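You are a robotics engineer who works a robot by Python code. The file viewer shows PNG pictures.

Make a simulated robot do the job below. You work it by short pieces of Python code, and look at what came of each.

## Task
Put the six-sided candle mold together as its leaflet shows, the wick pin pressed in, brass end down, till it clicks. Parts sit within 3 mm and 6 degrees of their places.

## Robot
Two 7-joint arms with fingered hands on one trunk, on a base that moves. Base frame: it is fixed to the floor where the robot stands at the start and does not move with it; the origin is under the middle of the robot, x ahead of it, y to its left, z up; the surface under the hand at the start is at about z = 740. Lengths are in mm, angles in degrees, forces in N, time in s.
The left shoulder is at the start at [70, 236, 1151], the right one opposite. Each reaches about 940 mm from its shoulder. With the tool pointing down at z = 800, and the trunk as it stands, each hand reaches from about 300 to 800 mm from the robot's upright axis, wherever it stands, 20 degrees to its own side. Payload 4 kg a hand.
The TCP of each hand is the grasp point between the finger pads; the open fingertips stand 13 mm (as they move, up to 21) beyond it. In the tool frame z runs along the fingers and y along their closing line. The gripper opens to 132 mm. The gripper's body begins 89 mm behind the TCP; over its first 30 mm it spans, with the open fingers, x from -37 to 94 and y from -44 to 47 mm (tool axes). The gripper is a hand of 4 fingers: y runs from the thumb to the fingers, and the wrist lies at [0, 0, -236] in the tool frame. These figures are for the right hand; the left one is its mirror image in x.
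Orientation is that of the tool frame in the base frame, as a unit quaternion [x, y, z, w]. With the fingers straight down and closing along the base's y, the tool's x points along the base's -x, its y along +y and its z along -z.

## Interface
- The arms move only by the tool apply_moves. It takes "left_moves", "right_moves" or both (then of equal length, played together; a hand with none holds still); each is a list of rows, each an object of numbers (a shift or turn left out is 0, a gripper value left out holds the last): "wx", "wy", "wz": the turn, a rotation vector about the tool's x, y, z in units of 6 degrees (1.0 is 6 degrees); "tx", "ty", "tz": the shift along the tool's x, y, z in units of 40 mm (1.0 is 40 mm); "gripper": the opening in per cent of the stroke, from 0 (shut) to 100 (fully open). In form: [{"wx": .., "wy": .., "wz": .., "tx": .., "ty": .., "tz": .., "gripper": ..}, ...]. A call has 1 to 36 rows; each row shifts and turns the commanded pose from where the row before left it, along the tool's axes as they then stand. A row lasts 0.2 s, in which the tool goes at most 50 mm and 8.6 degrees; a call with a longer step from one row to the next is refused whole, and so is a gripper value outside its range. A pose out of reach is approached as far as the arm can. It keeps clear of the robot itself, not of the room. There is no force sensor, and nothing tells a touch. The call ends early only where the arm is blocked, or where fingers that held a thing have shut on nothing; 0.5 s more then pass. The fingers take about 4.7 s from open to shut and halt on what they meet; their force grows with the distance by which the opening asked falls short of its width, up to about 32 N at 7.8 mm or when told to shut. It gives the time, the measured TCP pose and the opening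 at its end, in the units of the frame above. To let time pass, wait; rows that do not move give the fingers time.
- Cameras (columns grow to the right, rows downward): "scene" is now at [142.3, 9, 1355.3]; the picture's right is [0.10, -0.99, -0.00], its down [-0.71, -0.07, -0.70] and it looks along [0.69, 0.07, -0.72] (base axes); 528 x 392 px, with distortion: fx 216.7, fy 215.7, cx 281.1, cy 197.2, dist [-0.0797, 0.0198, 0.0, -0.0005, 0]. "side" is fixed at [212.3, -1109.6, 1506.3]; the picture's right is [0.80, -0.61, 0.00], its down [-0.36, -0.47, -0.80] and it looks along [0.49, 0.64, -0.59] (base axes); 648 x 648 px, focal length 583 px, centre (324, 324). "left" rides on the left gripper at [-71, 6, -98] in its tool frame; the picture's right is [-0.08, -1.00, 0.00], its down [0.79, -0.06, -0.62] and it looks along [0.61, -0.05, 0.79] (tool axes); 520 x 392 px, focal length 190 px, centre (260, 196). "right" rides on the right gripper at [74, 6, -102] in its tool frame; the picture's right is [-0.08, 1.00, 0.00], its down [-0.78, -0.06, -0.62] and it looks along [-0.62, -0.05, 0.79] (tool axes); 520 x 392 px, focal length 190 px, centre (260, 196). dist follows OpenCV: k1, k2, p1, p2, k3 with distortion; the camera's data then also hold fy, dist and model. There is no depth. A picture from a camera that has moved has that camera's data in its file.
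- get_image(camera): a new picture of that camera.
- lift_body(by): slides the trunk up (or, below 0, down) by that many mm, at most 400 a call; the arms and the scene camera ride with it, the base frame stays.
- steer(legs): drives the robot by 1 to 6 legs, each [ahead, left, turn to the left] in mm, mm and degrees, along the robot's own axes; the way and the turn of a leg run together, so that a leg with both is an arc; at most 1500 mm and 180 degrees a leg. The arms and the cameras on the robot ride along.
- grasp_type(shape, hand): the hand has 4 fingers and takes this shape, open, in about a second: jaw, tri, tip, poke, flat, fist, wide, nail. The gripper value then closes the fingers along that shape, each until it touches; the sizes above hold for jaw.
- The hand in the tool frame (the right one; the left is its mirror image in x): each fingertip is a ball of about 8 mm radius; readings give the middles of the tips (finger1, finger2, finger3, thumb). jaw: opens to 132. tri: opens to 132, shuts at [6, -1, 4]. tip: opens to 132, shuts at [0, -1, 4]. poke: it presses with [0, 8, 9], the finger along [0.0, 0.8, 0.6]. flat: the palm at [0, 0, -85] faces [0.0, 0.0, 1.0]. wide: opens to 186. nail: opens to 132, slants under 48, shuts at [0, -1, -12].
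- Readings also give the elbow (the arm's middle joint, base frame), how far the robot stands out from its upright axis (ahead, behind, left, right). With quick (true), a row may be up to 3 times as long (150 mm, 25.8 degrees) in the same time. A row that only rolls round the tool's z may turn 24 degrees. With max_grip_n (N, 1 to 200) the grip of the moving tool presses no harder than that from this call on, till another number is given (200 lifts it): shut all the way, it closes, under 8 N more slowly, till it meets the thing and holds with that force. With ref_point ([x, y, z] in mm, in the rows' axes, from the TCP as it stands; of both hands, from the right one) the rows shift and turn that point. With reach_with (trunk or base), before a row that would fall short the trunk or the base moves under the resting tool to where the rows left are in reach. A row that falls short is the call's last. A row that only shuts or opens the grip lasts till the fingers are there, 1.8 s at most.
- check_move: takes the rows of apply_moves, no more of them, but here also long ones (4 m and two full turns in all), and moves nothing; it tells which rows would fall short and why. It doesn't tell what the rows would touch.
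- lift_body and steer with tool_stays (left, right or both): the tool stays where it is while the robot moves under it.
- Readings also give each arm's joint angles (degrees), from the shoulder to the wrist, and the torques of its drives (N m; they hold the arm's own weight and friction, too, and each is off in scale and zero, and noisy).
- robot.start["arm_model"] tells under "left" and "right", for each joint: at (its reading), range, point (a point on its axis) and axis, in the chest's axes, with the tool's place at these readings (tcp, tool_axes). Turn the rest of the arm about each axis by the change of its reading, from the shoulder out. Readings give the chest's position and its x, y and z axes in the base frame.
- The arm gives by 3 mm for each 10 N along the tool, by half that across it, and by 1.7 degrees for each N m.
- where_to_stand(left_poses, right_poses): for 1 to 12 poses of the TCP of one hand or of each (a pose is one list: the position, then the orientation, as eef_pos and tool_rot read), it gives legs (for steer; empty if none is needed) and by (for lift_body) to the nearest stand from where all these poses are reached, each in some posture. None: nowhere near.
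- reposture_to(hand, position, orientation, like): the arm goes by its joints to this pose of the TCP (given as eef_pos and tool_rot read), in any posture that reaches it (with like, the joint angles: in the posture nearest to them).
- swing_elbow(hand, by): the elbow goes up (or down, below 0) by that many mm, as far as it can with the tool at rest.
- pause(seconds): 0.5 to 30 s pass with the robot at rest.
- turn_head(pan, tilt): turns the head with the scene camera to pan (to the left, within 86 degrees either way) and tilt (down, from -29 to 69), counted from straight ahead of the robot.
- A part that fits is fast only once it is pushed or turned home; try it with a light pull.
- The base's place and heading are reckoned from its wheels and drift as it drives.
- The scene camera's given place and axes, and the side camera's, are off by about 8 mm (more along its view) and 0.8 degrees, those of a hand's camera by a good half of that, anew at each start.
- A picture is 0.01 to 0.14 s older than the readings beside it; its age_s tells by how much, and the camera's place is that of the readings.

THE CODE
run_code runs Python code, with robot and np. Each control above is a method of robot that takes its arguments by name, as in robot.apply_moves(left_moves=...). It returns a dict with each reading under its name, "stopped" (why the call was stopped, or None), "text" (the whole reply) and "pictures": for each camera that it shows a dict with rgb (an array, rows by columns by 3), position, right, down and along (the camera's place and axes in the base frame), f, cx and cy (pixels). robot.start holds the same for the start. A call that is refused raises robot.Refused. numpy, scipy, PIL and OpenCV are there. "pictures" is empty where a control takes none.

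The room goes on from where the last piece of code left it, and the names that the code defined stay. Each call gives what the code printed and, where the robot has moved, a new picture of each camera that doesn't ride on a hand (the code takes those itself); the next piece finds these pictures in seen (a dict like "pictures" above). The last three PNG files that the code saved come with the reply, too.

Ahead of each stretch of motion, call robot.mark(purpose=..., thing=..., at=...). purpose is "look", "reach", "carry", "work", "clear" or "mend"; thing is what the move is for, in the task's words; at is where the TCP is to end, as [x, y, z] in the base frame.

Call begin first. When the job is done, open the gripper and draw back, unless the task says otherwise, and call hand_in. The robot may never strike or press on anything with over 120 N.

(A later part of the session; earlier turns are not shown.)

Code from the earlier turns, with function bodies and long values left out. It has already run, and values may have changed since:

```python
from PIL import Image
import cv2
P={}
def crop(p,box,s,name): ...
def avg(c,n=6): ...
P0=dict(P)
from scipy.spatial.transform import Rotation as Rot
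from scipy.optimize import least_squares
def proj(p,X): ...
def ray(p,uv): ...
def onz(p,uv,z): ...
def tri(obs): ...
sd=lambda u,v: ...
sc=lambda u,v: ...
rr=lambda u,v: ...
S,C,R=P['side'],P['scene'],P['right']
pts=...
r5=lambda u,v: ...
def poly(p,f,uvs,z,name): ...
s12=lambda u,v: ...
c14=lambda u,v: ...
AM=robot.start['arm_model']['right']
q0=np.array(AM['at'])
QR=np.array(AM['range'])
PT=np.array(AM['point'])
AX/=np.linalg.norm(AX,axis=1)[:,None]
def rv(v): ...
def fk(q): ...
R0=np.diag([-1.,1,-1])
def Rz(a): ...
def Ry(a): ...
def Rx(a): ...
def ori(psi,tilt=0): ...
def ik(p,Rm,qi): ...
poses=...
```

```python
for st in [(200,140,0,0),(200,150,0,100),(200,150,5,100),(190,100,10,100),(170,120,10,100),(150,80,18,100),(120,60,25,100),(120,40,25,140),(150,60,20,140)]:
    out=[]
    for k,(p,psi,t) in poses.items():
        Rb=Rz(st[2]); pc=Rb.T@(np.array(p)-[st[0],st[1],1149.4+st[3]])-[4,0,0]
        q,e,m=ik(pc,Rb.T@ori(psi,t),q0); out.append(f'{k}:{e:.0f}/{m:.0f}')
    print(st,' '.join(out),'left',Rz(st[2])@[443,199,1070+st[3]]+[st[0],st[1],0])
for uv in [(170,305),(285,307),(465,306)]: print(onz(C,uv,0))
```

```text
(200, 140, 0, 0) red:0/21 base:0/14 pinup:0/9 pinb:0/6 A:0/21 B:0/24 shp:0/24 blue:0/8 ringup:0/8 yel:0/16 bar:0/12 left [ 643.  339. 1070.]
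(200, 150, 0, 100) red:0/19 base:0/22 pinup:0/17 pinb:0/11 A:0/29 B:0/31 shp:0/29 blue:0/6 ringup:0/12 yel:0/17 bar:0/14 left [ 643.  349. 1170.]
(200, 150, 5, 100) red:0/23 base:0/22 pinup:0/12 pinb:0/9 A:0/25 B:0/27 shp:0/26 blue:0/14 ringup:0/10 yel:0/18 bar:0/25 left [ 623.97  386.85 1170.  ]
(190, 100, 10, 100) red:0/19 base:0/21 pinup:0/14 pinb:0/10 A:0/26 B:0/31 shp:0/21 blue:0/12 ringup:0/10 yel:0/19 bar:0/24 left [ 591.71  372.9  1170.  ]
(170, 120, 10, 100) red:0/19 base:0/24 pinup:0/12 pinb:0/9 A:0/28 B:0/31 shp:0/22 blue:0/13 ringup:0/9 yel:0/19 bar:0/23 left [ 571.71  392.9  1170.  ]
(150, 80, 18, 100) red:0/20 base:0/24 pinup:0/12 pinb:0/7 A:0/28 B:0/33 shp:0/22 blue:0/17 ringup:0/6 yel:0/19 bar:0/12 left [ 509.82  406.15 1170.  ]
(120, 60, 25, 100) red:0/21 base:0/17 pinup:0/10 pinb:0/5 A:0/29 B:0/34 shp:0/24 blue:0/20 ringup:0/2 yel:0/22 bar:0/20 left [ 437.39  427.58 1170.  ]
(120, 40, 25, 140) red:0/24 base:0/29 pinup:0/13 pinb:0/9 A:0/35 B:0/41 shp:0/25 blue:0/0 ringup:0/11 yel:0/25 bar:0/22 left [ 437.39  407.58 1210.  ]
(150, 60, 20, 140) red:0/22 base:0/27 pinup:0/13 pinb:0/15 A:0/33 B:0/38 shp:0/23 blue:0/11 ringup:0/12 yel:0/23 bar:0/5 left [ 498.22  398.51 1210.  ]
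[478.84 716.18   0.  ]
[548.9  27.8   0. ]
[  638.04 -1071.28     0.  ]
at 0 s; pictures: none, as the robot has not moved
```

```python
robot.mark(purpose='reach',thing='red floor plate of the candle mold',at=[825,6,750])
r=robot.steer(legs=[[176,68,15]]); print(r['stopped'])
r=robot.lift_body(by=100,tool_stays='right'); print(r['text'])
LAST=r
V=[]
def pose(r): return np.array(r['right_eef_pos'],float),Rot.from_quat(r['right_tool_rot']).as_matrix()
def snap(name,n=5,cams=('right','side','scene')):
    d={c:avg(c,n) for c in cams}; d['name']=name; d['r']=LAST; d['p'],d['R']=pose(LAST); V.append(d); return d
v=snap('stand')
crop(v['right'],(0,0,520,392),3,'a.png')
p,Rm=pose(r); c=v['right']
print(Rm.T@(c['position']-p), Rm.T@np.c_[c['right'],c['down'],c['along']])
```

```text
None
time_s: 4.3
left_eef_pos: [543.0, 390.9, 1169.7]
left_tool_rot: [-0.124, 0.992, 0.0, 0.0]
left_finger_gap: 131.9
left_shape: jaw
left_fingertips: [[-23.1, 73.8, 5.0], [0.5, 73.6, 4.8], [23.1, 73.8, 5.0], [-0.5, -75.7, 4.1]]
left_joint angles: [142.3, 38.6, -114.0, 115.5, -83.6, 40.1, -109.4]
left_joint torques: [18.6, -4.65, 3.61, -3.96, -0.06, 0.12, -0.14]
left_elbow: [307.3, 569.0, 1470.6]
right_eef_pos: [749.1, -5.8, 1002.7]
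right_tool_rot: [-0.124, 0.992, 0.0, -0.001]
right_finger_gap: 131.9
right_shape: jaw
right_fingertips: [[23.4, 73.9, 4.7], [0.0, 73.3, 5.0], [-23.2, 74.1, 5.6], [-0.1, -75.1, 4.1]]
right_joint angles: [118.2, 38.1, -119.6, 100.5, -74.8, 19.3, 59.2]
right_joint torques: [25.14, -2.72, 8.92, -3.14, 0.03, -0.25, -0.13]
right_elbow: [593.9, -242.4, 1373.6]
trunk travel left (down, up): [-730.0, 210.0]
robot x, y, heading: [164.6, 89.8, 14.3]
stands out: [598.0, 288.0, 507.0, 511.0]
chest position: [167.7, 89.8, 1248.9]
chest axes: [[0.9691, 0.2468, -0.0034], [-0.2468, 0.9691, 0.0001], [0.0033, 0.0008, 1.0]]
head pan, tilt: [5.8, 45.7]
[  74.22    5.93 -100.15] [[-0.08 -0.79 -0.61]
 [ 1.   -0.06 -0.05]
 [ 0.   -0.62  0.79]]
at 4 s; pictures: scene, side, a.png
```

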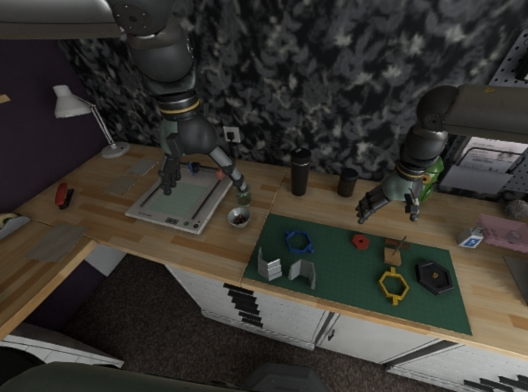

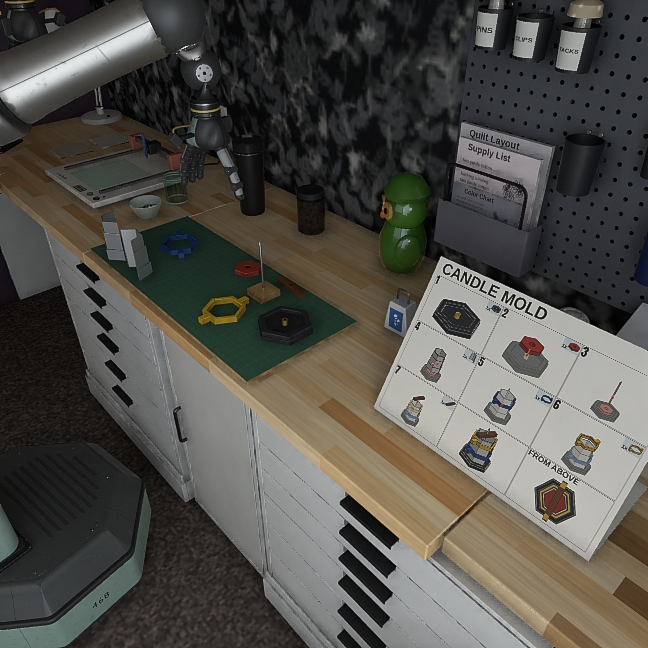

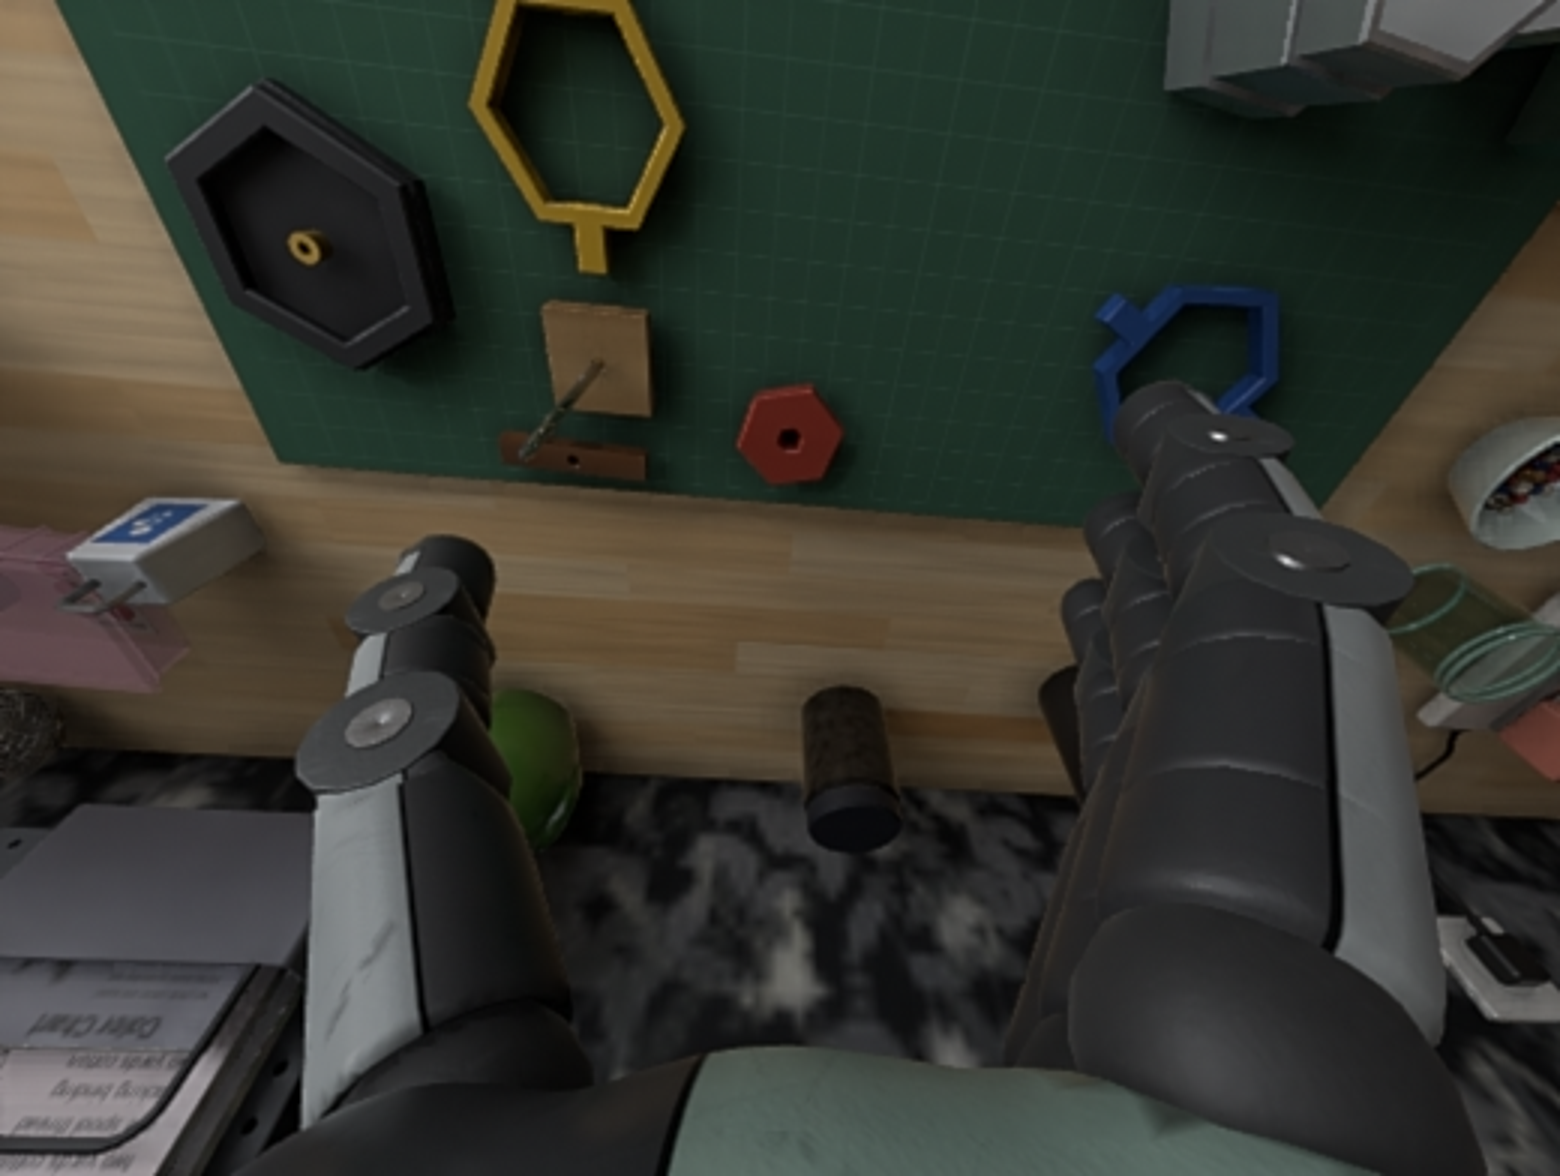

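```python
from PIL import ImageDraw
def ortho(p,cx,cy,z,wx,wy,s,name=None,gain=1.5,grid=20):
    # up = +x, left = +y
    H,W=int(wx*s),int(wy*s)
    xs=cx+wx/2-(np.arange(H)+.5)/s; ys=cy+wy/2-(np.arange(W)+.5)/s
    X,Y=np.meshgrid(xs,ys,indexing='ij')
    uv=proj(p,np.c_[X.ravel(),Y.ravel(),np.full(X.size,z)])-0.5
    im=cv2.remap(p['rgb'],uv[:,0].reshape(H,W).astype(np.float32),uv[:,1].reshape(H,W).astype(np.float32),cv2.INTER_CUBIC)
    im=Image.fromarray(np.clip(im*gain,0,255).astype(np.uint8)); d=ImageDraw.Draw(im)
    for x in range(int(np.ceil((cx-wx/2)/grid)*grid),int(cx+wx/2),grid):
        yy=(cx+wx/2-x)*s; d.line([0,yy,8,yy],fill='white'); d.text((10,yy-5),str(x),fill='white')
    for y in range(int(np.ceil((cy-wy/2)/grid)*grid),int(cy+wy/2),grid):
        xx=(cy+wy/2-y)*s; d.line([xx,0,xx,8],fill='white'); d.text((xx-8,10),str(y),fill='white')
    if name: im.save(name)
    return im
ortho(v['right'],730,20,742,400,800,2,'a.png',2)
crop(v['side'],(170,90,260,210),9,'b.png')
crop(v['scene'],(240,200,480,340),6,'c.png')
```

```text
at 4 s; pictures: a.png, b.png, c.png
```

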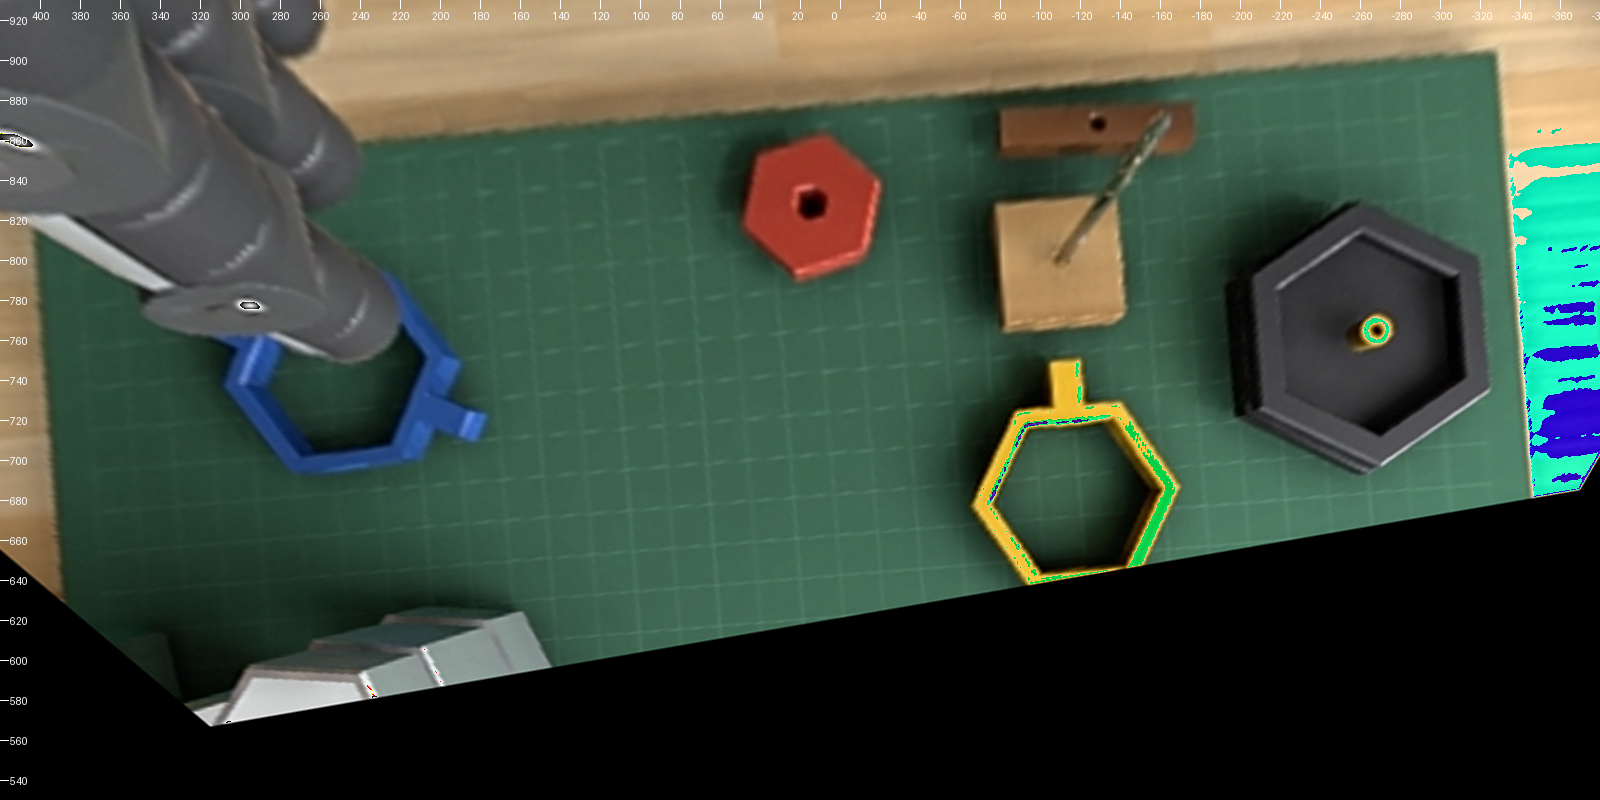

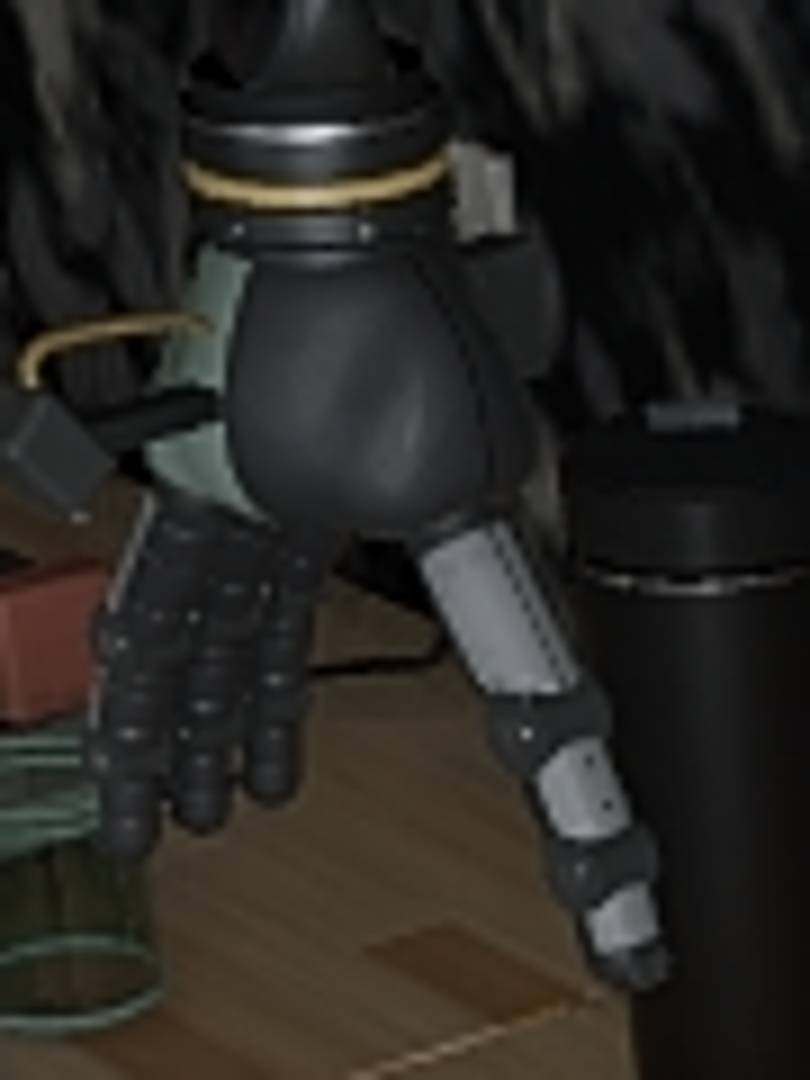

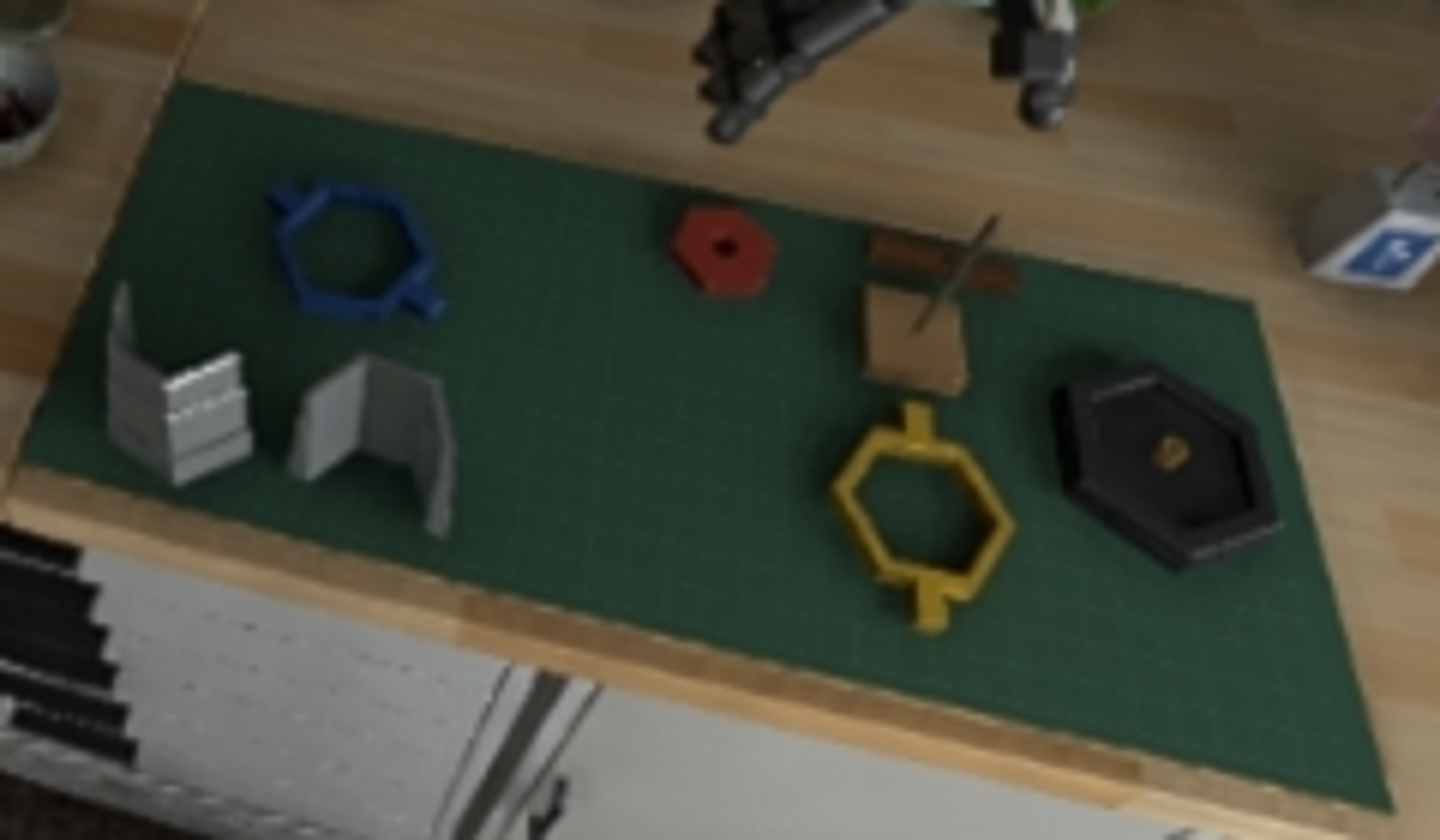

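```python
from scipy.ndimage import map_coordinates, binary_erosion, gaussian_filter
def samp(im,uv,order=1): return map_coordinates(im,[uv[...,1]-.5,uv[...,0]-.5],order=order,mode='nearest')
def camT(p): return np.c_[p['right'],p['down'],p['along']],p['position']
def withT(p,Rm,t):
    q=dict(p); U,_,Vt=np.linalg.svd(Rm); Rm=U@Vt; q['right'],q['down'],q['along']=Rm.T; q['position']=np.array(t,float); return q
def greenmask(p):
    a=gaussian_filter(p['rgb'].astype(float),(0.6,0.6,0)); m=(a[...,1]>1.22*a[...,0])&(a[...,1]>1.08*a[...,2]); m=binary_erosion(m,iterations=2); return m
def toM(p,O,th):
    Rm,t=camT(p); return withT(p,Rz(-th)@Rm,Rz(-th)@(t-O))
def gridobs(pm,rng=5,su=20,sv=20,ur=(-8,8),vr=(-19,19)):
    g=pm['rgb'].astype(float).mean(2); m=greenmask(pm).astype(float); obs=[]
    o=np.arange(-rng-2,rng+2.01,0.25); l=np.linspace(-7,7,15)
    for ax in (0,1):
        for i in range(*ur):
            for j in range(*vr):
                c=np.array([i*su,(j+.5)*sv,0]) if ax==0 else np.array([(i+.5)*su,j*sv,0])
                if (c-pm['position'])@pm['along']<30: continue
                n=np.eye(3)[ax]; t=np.eye(3)[1-ax]
                X=c+o[:,None,None]*n+l[None,:,None]*t
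                uv=proj(pm,X.reshape(-1,3))
                if uv.min()<2 or uv[:,0].max()>g.shape[1]-2 or uv[:,1].max()>g.shape[0]-2: continue
                if samp(m,uv).min()<0.5: continue
                pr=samp(g,uv).reshape(len(o),-1).mean(1); pr=pr-np.polyval(np.polyfit(o,pr,1),o); pr-=np.median(pr)
                k=8+np.argmax(pr[8:-8])
                if pr[k]<1.5 or k in (8,len(o)-9): continue
                a=k;b=k
                while a>0 and pr[a-1]>.35*pr[k]: a-=1
                while b<len(o)-1 and pr[b+1]>.35*pr[k]: b+=1
                w=pr[a:b+1]-.35*pr[k]; d=(w*o[a:b+1]).sum()/w.sum()
                obs.append((ax,i if ax==0 else j,*proj(pm,c+d*n)[0]))
    return np.array(obs)
def rays(p,uv):
    xy=np.c_[(uv[:,0]-p['cx'])/p['f'],(uv[:,1]-p['cy'])/p.get('fy',p['f'])]
    if 'dist' in p: xy=cv2.undistortPoints(xy[:,None],np.eye(3),np.array(p['dist']))[:,0]
    return p['along']+xy[:,:1]*p['right']+xy[:,1:]*p['down']
def gridres(pm,obs,su=20,sv=20):
    d=rays(pm,obs[:,2:]); X=pm['position']+d*(-pm['position'][2]/d[:,2:]); ax=obs[:,0].astype(int); n=np.arange(len(ax))
    X[n,ax]=obs[:,1]*np.where(ax==0,su,sv); a=proj(pm,X); X[n,1-ax]+=1; t=proj(pm,X)-a; t/=np.linalg.norm(t,axis=1)[:,None]
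    e=obs[:,2:]-a; return e[:,0]*t[:,1]-e[:,1]*t[:,0]
def pert(p,x):
    Rm,t=camT(p); return withT(p,rv(np.radians(x[3:6]))@Rm,t+x[:3])
def gridfit(pm,it=3,verbose=True):
    for k in range(it):
        obs=gridobs(pm,rng=6 if k==0 else 3)
        s=least_squares(lambda x:np.r_[gridres(pert(pm,x),obs),0.01*x],np.zeros(6),loss='soft_l1',f_scale=0.2)
        pm=pert(pm,s.x)
    if verbose: print('grid n',len(obs),'med res px',np.median(abs(s.fun[:-6])).round(3))
    pm['obs']=obs; return pm
c=v['right']; best=[]
g=c['rgb'].astype(float).mean(2); hp=(g-gaussian_filter(g,2))*greenmask(c)
yy,xx=np.nonzero(greenmask(c)); d=rays(c,np.c_[xx+.5,yy+.5]); X=c['position']+d*((742-c['position'][2])/d[:,2:])
U=(X-[725,20,742])@Rz(4.3)
ph=[np.angle((hp[yy,xx]*np.exp(2j*np.pi*U[:,k]/20)).sum())/2/np.pi*20 for k in (0,1)]
O=np.array([725,20,742])+Rz(4.3)@[ph[0],ph[1],0]; TH=4.3; print(O)
pm0=toM(c,O,TH); pm=gridfit(pm0); v['pm']=pm
print(pm['position']-pm0['position'],np.degrees(cv2.Rodrigues(camT(pm)[0]@camT(pm0)[0].T)[0].ravel()))
def f(x):
    q=pert(pm,x); q['f']=pm['f']+x[6]; q['dist']=np.array([x[8],0,0,0,0]); return gridres(q,pm['obs'],20,20+x[7])
s=least_squares(f,np.zeros(9),loss='soft_l1',f_scale=0.2); print(s.x,s.x[8],np.median(abs(s.fun)))
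ortho(pm,0,0,0,340,780,2,'a.png',1.8)
```

```text
[722.47  28.24 742.  ]
grid n 345 med res px 0.121
[ 3.68  2.51 -8.7 ] [ 0.01  0.35 -0.26]
[-0.2  -0.07  0.18  0.01 -0.    0.01  0.1  -0.01  0.  ] 0.0006417840026477286 0.11421733631471938
at 4 s; pictures: a.png
```

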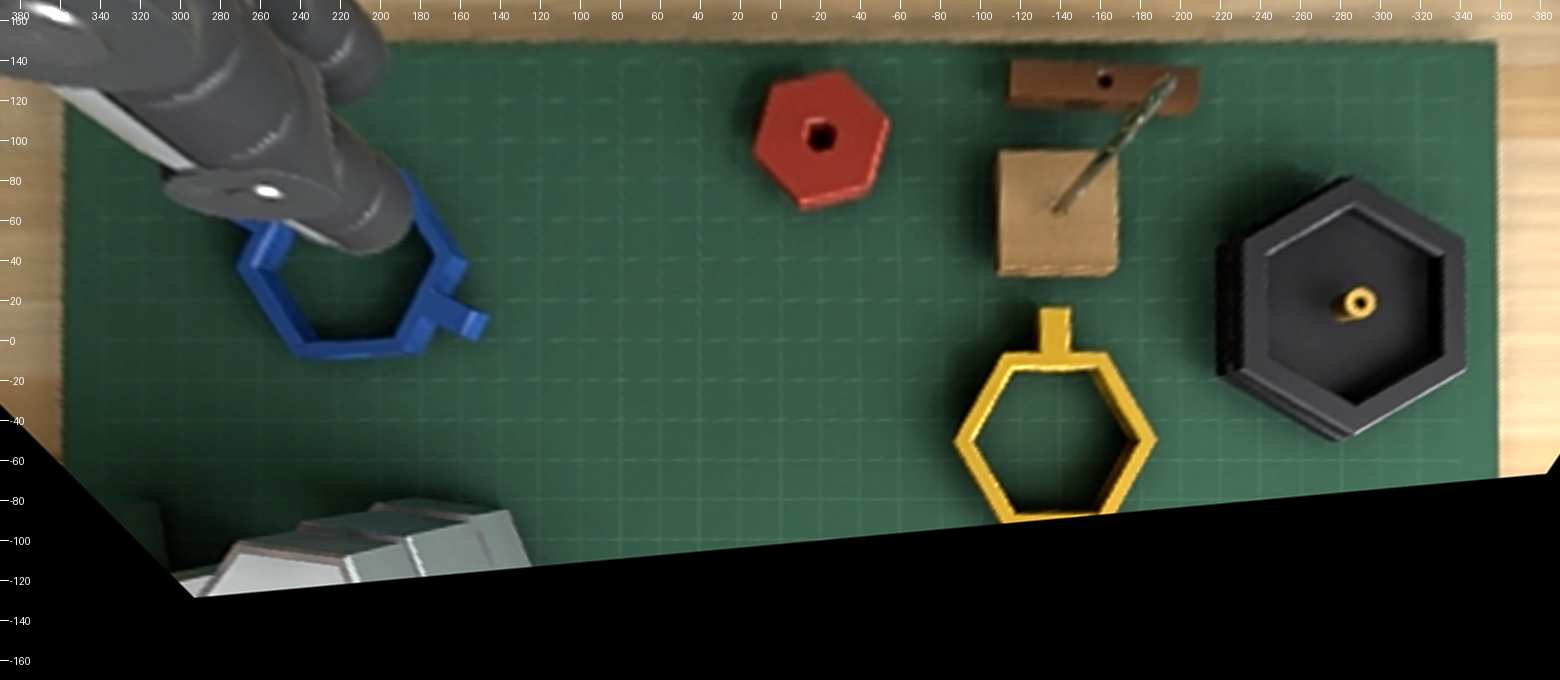

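```python
def fitpts(pm,Xs,uvs,w=0.05):
    s=least_squares(lambda x:np.r_[(proj(pert(pm,x),np.array(Xs,float))-np.array(uvs)).ravel(),w*x[:3],10*w*x[3:]],np.zeros(6)); return pert(pm,s.x)
Sm=fitpts(toM(v['side'],O,TH),[[-150,-360,0],[150,-360,0],[-150,360,0],[150,360,0]],[sd(838,1005),sd(1386,708),sd(55,343),sd(535,180)])
Sm0=toM(v['side'],O,TH)
Sm=gridfit(Sm); print(Sm['position']-Sm0['position'],np.degrees(cv2.Rodrigues(camT(Sm)[0]@camT(Sm0)[0].T)[0].ravel()))
R0m0=toM(P0['right'],O,TH)
R0m=pert(R0m0,np.array([3.7,2.5,-8.7,0,.35,-.26])); R0m=fitpts(R0m,[[-150,-360,0],[150,-360,0]],[rr(416,279),rr(482,478)],0.1); R0m=gridfit(R0m)
print(R0m['position']-R0m0['position'],np.degrees(cv2.Rodrigues(camT(R0m)[0]@camT(R0m0)[0].T)[0].ravel()))
c6=lambda u,v:(240+u/6,200+v/6)
Cm0=toM(v['scene'],O,TH)
Cm=fitpts(Cm0,[[-150,-360,0],[150,-360,0],[-150,360,0],[150,360,0]],[c6(1395,815),c6(1254,300),c6(18,458),c6(180,80)])
Cm=gridfit(Cm);print(Cm['position']-Cm0['position'],np.degrees(cv2.Rodrigues(camT(Cm)[0]@camT(Cm0)[0].T)[0].ravel()))
def show(p,box,s,name=None,lines=(),gain=1.5,gamma=1.0):
    a=np.clip(255*(p['rgb']/255.)**gamma*gain,0,255).astype(np.uint8)
    box=[int(b) for b in box]
    im=Image.fromarray(a).crop(box); im=im.resize((int(im.width*s),int(im.height*s)),Image.BICUBIC); d=ImageDraw.Draw(im)
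    for L in lines:
        uv=(proj(p,L)-box[:2])*s if np.shape(L)[1]==3 else (np.array(L)-box[:2])*s
        if len(uv)==1: d.ellipse([*(uv[0]-1.5),*(uv[0]+1.5)],fill='magenta')
        else: d.line([tuple(u) for u in uv],fill='cyan')
    st=10 if s>=5 else 20
    for x in range(-(-box[0]//st)*st,box[2],st): d.line([(x-box[0])*s,0,(x-box[0])*s,6],fill='white'); d.text(((x-box[0])*s-8,7),str(x),fill='white')
    for y in range(-(-box[1]//st)*st,box[3],st): d.line([0,(y-box[1])*s,6,(y-box[1])*s],fill='white'); d.text((8,(y-box[1])*s-5),str(y),fill='white')
    if name: im.save(name)
    return im
def sph(p,c,r):
    d=c-p['position'];D=np.linalg.norm(d);d=d/D;a=np.cross(d,[.3,.5,.1]);a/=np.linalg.norm(a);b=np.cross(d,a);t=np.linspace(0,2*np.pi,49)[:,None]
    return c-d*r*r/D+r*np.sqrt(1-r*r/D/D)*(np.cos(t)*a+np.sin(t)*b)
c=v['right'];tips=np.array(v['r']['right_fingertips'])@v['R'].T+v['p']
show(c,(105,165,185,245),10,'a.png',[sph(c,t,8) for t in tips],gamma=.7)
show(c,(335,115,445,225),10,'b.png',[sph(c,t,8) for t in tips],gamma=.7)
for rr_,cc in [(robot.start,P0['right']),(v['r'],v['right'])]:
    p,Rm=pose(rr_); print(Rm.T@(cc['position']-p)); print((Rm.T@camT(cc)[0]).round(4).tolist())
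```

```text
grid n 146 med res px 0.058
[-3.74 -4.39 -8.82] [0.67 0.1  0.02]
grid n 132 med res px 0.084
[-1.23  3.56 -9.04] [-0.14 -0.29 -0.33]
grid n 4 med res px 0.015
[-6.2   9.53 -4.63] [ 0.47 -0.75 -0.67]
[  72.6     5.9  -100.45]
[[-0.0787, -0.7849, -0.6147], [0.9969, -0.0623, -0.0481], [-0.0006, -0.6166, 0.7873]]
[  74.22    5.93 -100.15]
[[-0.0775, -0.7855, -0.614], [0.997, -0.0605, -0.0484], [0.0009, -0.616, 0.7878]]
at 4 s; pictures: a.png, b.png
```

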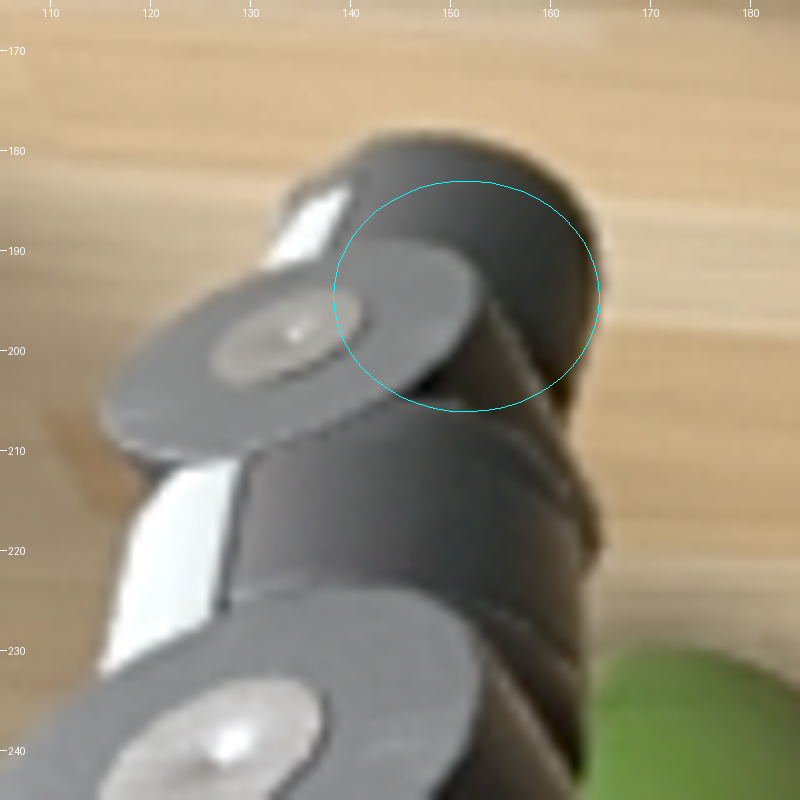

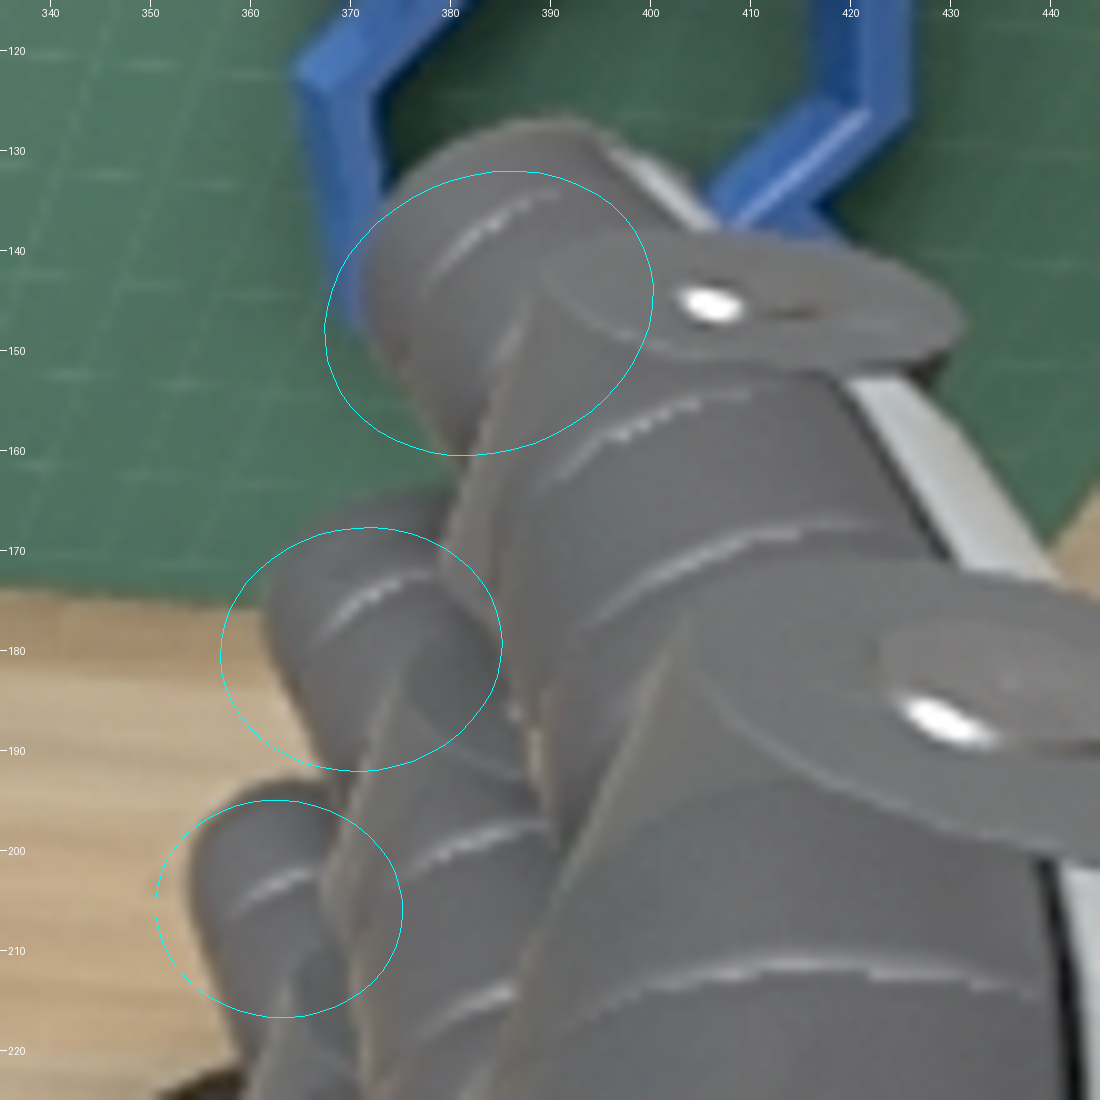

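```python
def hexp(c,a,ang,z,ks=range(7)):
    R_=a/np.cos(np.pi/6); t=np.radians(ang+60*np.array(list(ks))); return np.c_[c[0]+R_*np.cos(t),c[1]+R_*np.sin(t),np.full(len(t),z)]
def circ(c,r,z,n=25):
    t=np.linspace(0,2*np.pi,n); return np.c_[c[0]+r*np.cos(t),c[1]+r*np.sin(t),np.full(n,z)]
def around(p,X,rad,size=800,**k):
    X=np.array(X,float); uv=proj(p,X+rad*np.vstack([np.eye(3),-np.eye(3)])); c=(uv.max(0)+uv.min(0))/2; h=int((uv.max(0)-uv.min(0)).max()/2)+1
    x0,y0=int(c[0]-h),int(c[1]-h); return show(p,(x0,y0,x0+2*h,y0+2*h),size/(2*h),**k)
def sheet(ims,name,nc=2):
    w=max(i.width for i in ims);h=max(i.height for i in ims);S_=Image.new('RGB',(w*nc,h*(-(-len(ims)//nc))))
    for k,i in enumerate(ims): S_.paste(i,(w*(k%nc),h*(k//nc)))
    S_.save(name)
V1=v['pm']
print('boss',tri([(V1,(304.5/3,247.5/3)),(Sm,sd(1024,696)),(R0m,r5(219,580))]))
print('red',tri([(V1,(789/3,440/3)),(Sm,sd(839,435))]))
print('pintop',tri([(V1,(524/3,455/3)),(Sm,sd(899,312)),(R0m,r5(603,827))]))
print('pinbot',tri([(V1,(599/3,366/3)),(Sm,sd(917,547)),(R0m,r5(520,607))]))
print('bar',tri([(V1,(573/3,461/3)),(Sm,sd(1053,524)),(R0m,r5(466,694))]))
print('rim',tri([(V1,(267/3,125/3)),(Sm,sd(935,755)),(R0m,r5(207,490))]))
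bc=[13,-274]
L=[hexp(bc,41.5,0,20),hexp(bc,53,0,20),hexp(bc,41.5,0,10),circ(bc,7,24),hexp([98,-21.5],29.3,-15.5,10),hexp([98,-21.5],29.3,-15.5,0)]
sheet([around(p,[13,-274,15],70,gamma=.6,gain=1.2,lines=l,size=530) for l in ([],L) for p in (V1,Sm,R0m)],'a.png',3)
sheet([around(p,[98,-21,5],45,gamma=.6,gain=1.2,lines=l,size=600) for l in ([],L) for p in (V1,Sm)],'b.png',2)
```

```text
boss (array([  13.97, -273.6 ,   23.96]), [array([-0.3,  0.2]), array([-0.1,  0.2]), array([0.2, 0.1])])
red (array([ 95.95, -21.57,  13.38]), [array([ 0.1, -0.2]), array([ 0.1, -0.1])])
pintop (array([  60.39, -134.55,  138.7 ]), [array([-0.4,  0.5]), array([-0.1,  0.3]), array([0.3, 0. ])])
pinbot (array([  60.48, -134.58,   15.79]), [array([ 0.2, -0.2]), array([ 0.2, -0.2]), array([-0.1, -0.1])])
bar (array([ 123.22, -158.4 ,   12.58]), [array([ 0. , -0.1]), array([ 0.1, -0.1]), array([0., 0.])])
rim (array([ -33.9 , -273.27,   17.84]), [array([0.8, 0.2]), array([ 0. , -0.5]), array([-0.5, -0.2])])
at 4 s; pictures: a.png, b.png
```

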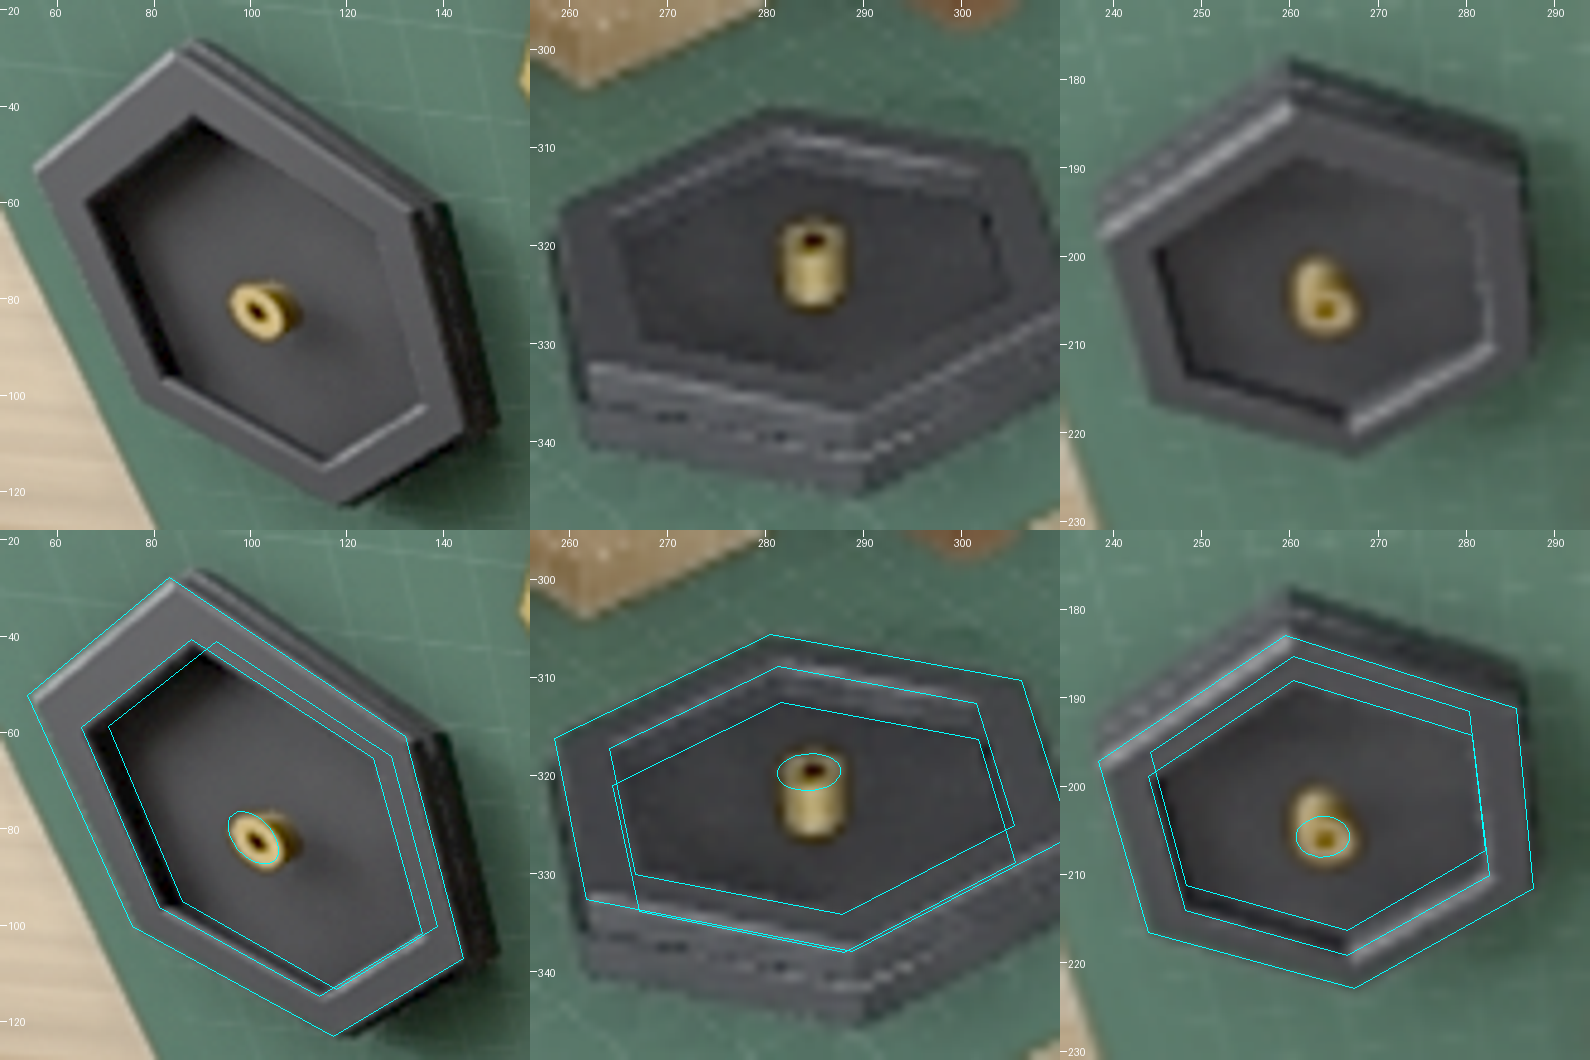

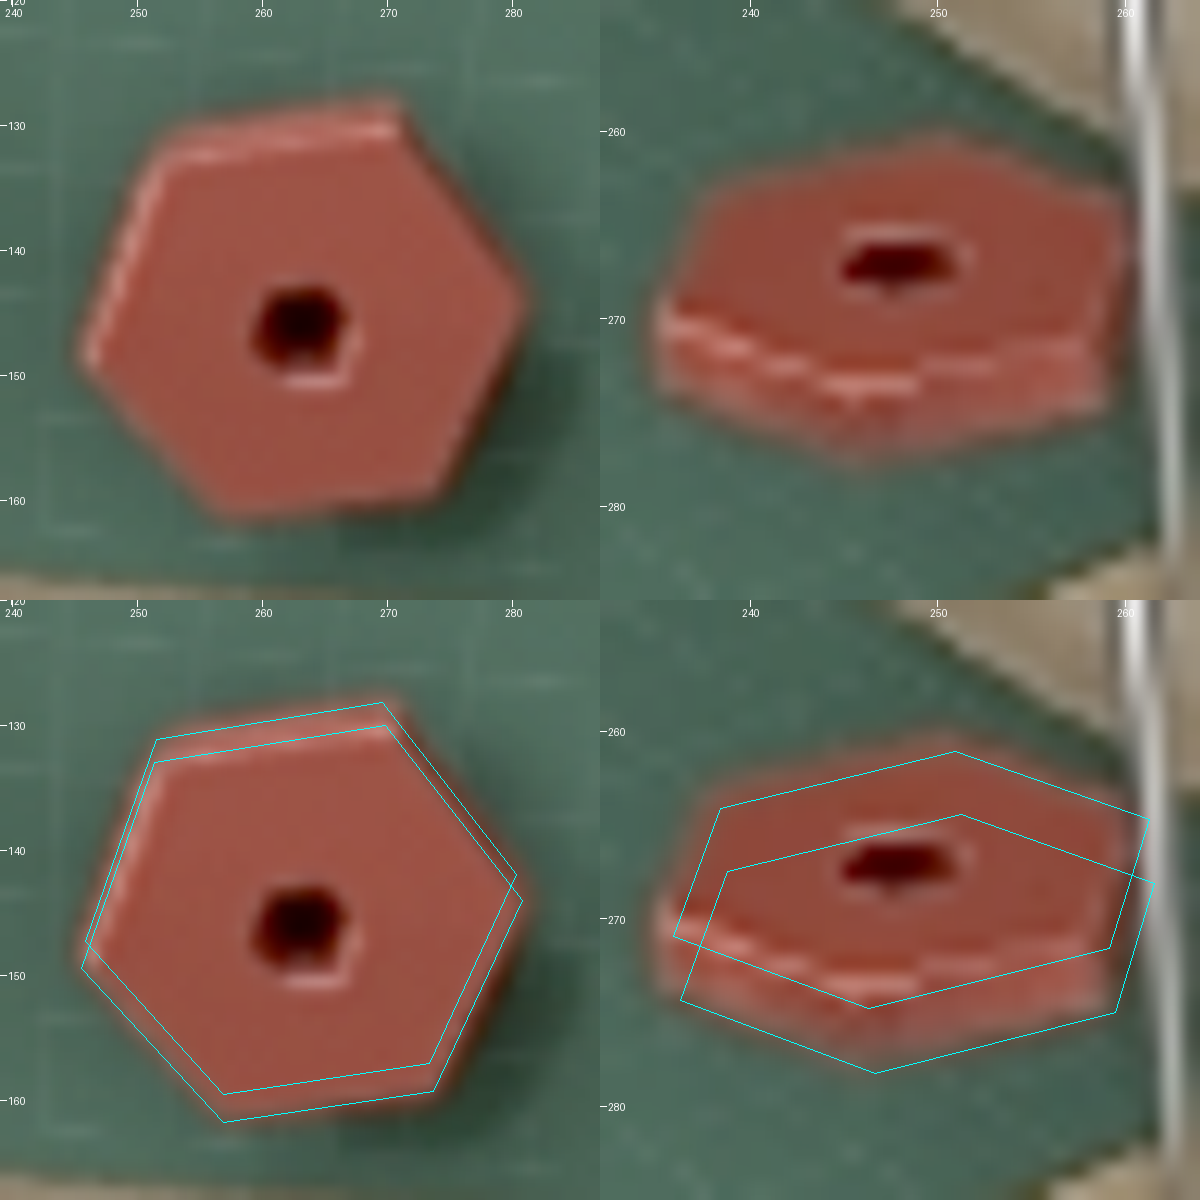

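```python
def T(Rm,t):
    M=np.eye(4);M[:3,:3]=Rm;M[:3,3]=t;return M
def Tx(x): return T(rv(np.radians(x[3:6])),x[:3])
def xT(M): return np.r_[M[:3,3],np.degrees(Rot.from_matrix(M[:3,:3]).as_rotvec())]
inv=np.linalg.inv
def ap(M,X): return np.asarray(X,float)@M[:3,:3].T+M[:3,3]
def Tc(p): return T(*camT(withT(p,*camT(p))))
def setT(p,M): return withT(p,M[:3,:3],M[:3,3])
def desc(M):
    e=Rot.from_matrix(M[:3,:3]@R0.T).as_euler('ZYX',degrees=True); return f'pos {M[:3,3]} psi {e[0]:.2f} tilt {-e[1]:.2f} roll {e[2]:.2f}'
Xn=inv(T(v['R'],v['p']))@Tc(v['right'])      # camera in tool, as given
Xt=Xn.copy(); Xt[:3,3]+=[-3,-1.5,2.5]          # first guess of the true one
CUR=Tc(v['pm'])@inv(Xt); print(desc(CUR))
GRIP=100.
def plan(start,wps,vmax=36,wmax=7.0,blend=25,nmin=2):
    Ts=[start]+list(wps); ps=[];rs=[];base=Rot.from_matrix(start[:3,:3])
    for a,b in zip(Ts[:-1],Ts[1:]):
        w=Rot.from_matrix(b[:3,:3]@a[:3,:3].T).as_rotvec()
        L=max(np.linalg.norm(b[:3,3]-a[:3,3]),np.degrees(np.linalg.norm(w))*vmax/wmax,1e-3); n=max(int(L*2),2)
        for s in np.arange(n)/n:
            ps.append(a[:3,3]*(1-s)+b[:3,3]*s); rs.append((Rot.from_rotvec(w*s)*Rot.from_matrix(a[:3,:3])*base.inv()).as_rotvec())
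    ps.append(Ts[-1][:3,3]); rs.append((Rot.from_matrix(Ts[-1][:3,:3])*base.inv()).as_rotvec())
    Y=np.c_[ps,rs]
    if len(wps)>1 and blend>0:
        h=int(blend*2); Y=np.array([Y[i-min(h,i,len(Y)-1-i):i+min(h,i,len(Y)-1-i)+1].mean(0) for i in range(len(Y))])
    d=np.diff(Y,axis=0); s=np.r_[0,np.cumsum(np.maximum(np.linalg.norm(d[:,:3],axis=1)/vmax,np.degrees(np.linalg.norm(d[:,3:],axis=1))/wmax)+1e-9)]
    n=nmin
    while True:
        w=np.minimum(1,np.minimum(np.arange(1,n+1),np.arange(n,0,-1))/2.5)
        if w.sum()>=s[-1]: break
        n+=1
    u=np.cumsum(w)/w.sum()*s[-1]
    Z=np.array([np.interp(u,s,Y[:,k]) for k in range(6)]).T
    return [T((Rot.from_rotvec(z[3:])*base).as_matrix(),z[:3]) for z in Z]
def torows(start,Ts,grip=None):
    rows=[];a=start
    for i,b in enumerate(Ts):
        x=xT(inv(a)@b); a=b
        row=dict(zip(['tx','ty','tz','wx','wy','wz'],map(float,np.r_[x[:3]/40,x[3:]/6])))
        if grip is not None: row['gripper']=float(grip if np.isscalar(grip) else grip(i,len(Ts)))
        rows.append(row)
    return rows
def brief(r): print('t',r['time_s'],'stopped',r['stopped'],'pos',r['right_eef_pos'],'gap',r['right_finger_gap'],'tips',r['right_fingertips'],'\n q',r['right_joint angles'],'tq',r['right_joint torques'],'chest',r['chest position'])
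def go(wps,grip=None,force=None,check=True,**k):
    global CUR,LAST
    Ts=plan(CUR,wps,**k); rows=torows(CUR,Ts,grip)
    if check:
        c=robot.check_move(right_moves=rows); print(len(rows),'rows; check:',c['text'][:300])
    kw={} if force is None else {'max_grip_n':force}
    LAST=robot.apply_moves(right_moves=rows,**kw); CUR=Ts[-1]; brief(LAST); return LAST
def grip(g,n=1,force=None):
    global LAST
    kw={} if force is None else {'max_grip_n':force}
    LAST=robot.apply_moves(right_moves=[{'gripper':float(g)}]*n,**kw); brief(LAST); return LAST
LAST=robot.grasp_type(shape='tri',hand='right'); brief(LAST)
go([T(ori(-14),[94,-21,120])],grip=62)
def look(name,n=5,cams=('right','side')):
    global v
    prev=[w for w in V if 'pm' in w][-1]
    v=snap(name,n,cams)
    guess=Tc(prev['pm'])@inv(Xt)@Xn@inv(Tc(prev['right']))@Tc(v['right'])@inv(Xn)@Xt
    v['pm']=gridfit(setT(v['right'],guess)); print('vs guess',xT(inv(guess)@Tc(v['pm'])))
    print('tcp by grid',desc(Tc(v['pm'])@inv(Xt)),'| cam in tool',xT(inv(T(v['R'],v['p']))@Tc(v['right'])@inv(Xn)))
    if 'side' in v: v['sm']=dict(Sm,rgb=v['side']['rgb'])
    return v
look('above red'); show(v['pm'],(0,0,520,392),3,'a.png')
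```

```text
pos [ 23.91 -32.78 254.07] psi 9.69 tilt -0.46 roll 0.08
t 5.2 stopped None pos [749.4, -5.3, 1003.2] gap 132.0 tips [[23.4, 73.9, 4.7], [0.0, 73.3, 5.0], [-23.2, 98.9, -8.3], [0.3, -75.9, 4.4]] 
 q [118.2, 38.1, -119.6, 100.5, -74.9, 19.4, 59.2] tq [25.53, -3.6, 8.58, -2.9, 0.09, -0.44, -0.11] chest [167.8, 89.8, 1248.9]
6 rows; check: every row is in reach
right fingertips at the last pose, as now bent (base frame): [[807.0, 88.0, 865.0], [830.0, 84.0, 865.0], [857.0, 105.0, 879.0], [806.0, -64.0, 866.0]]
t 7.7 stopped None pos [817.4, 10.5, 867.8] gap 81.1 tips [[22.8, 48.8, 5.0], [0.6, 49.4, 5.2], [-22.8, 101.9, -10.7], [-0.5, -50.7, 3.0]] 
 q [99.9, 29.6, -121.4, 78.5, -65.0, 13.1, 73.3] tq [30.3, -2.19, 8.17, -2.66, 0.04, -0.3, -0.15] chest [167.5, 91.1, 1251.4]
grid n 186 med res px 0.188
vs guess [-0.77 -1.8  -0.74 -0.58  0.26  0.09]
tcp by grid pos [ 90.76 -22.32 120.39] psi -13.89 tilt 0.72 roll 0.43 | cam in tool [ 0.65 -0.61 -1.44  0.08 -0.16  0.12]
at 8 s; pictures: scene, side, a.png
```

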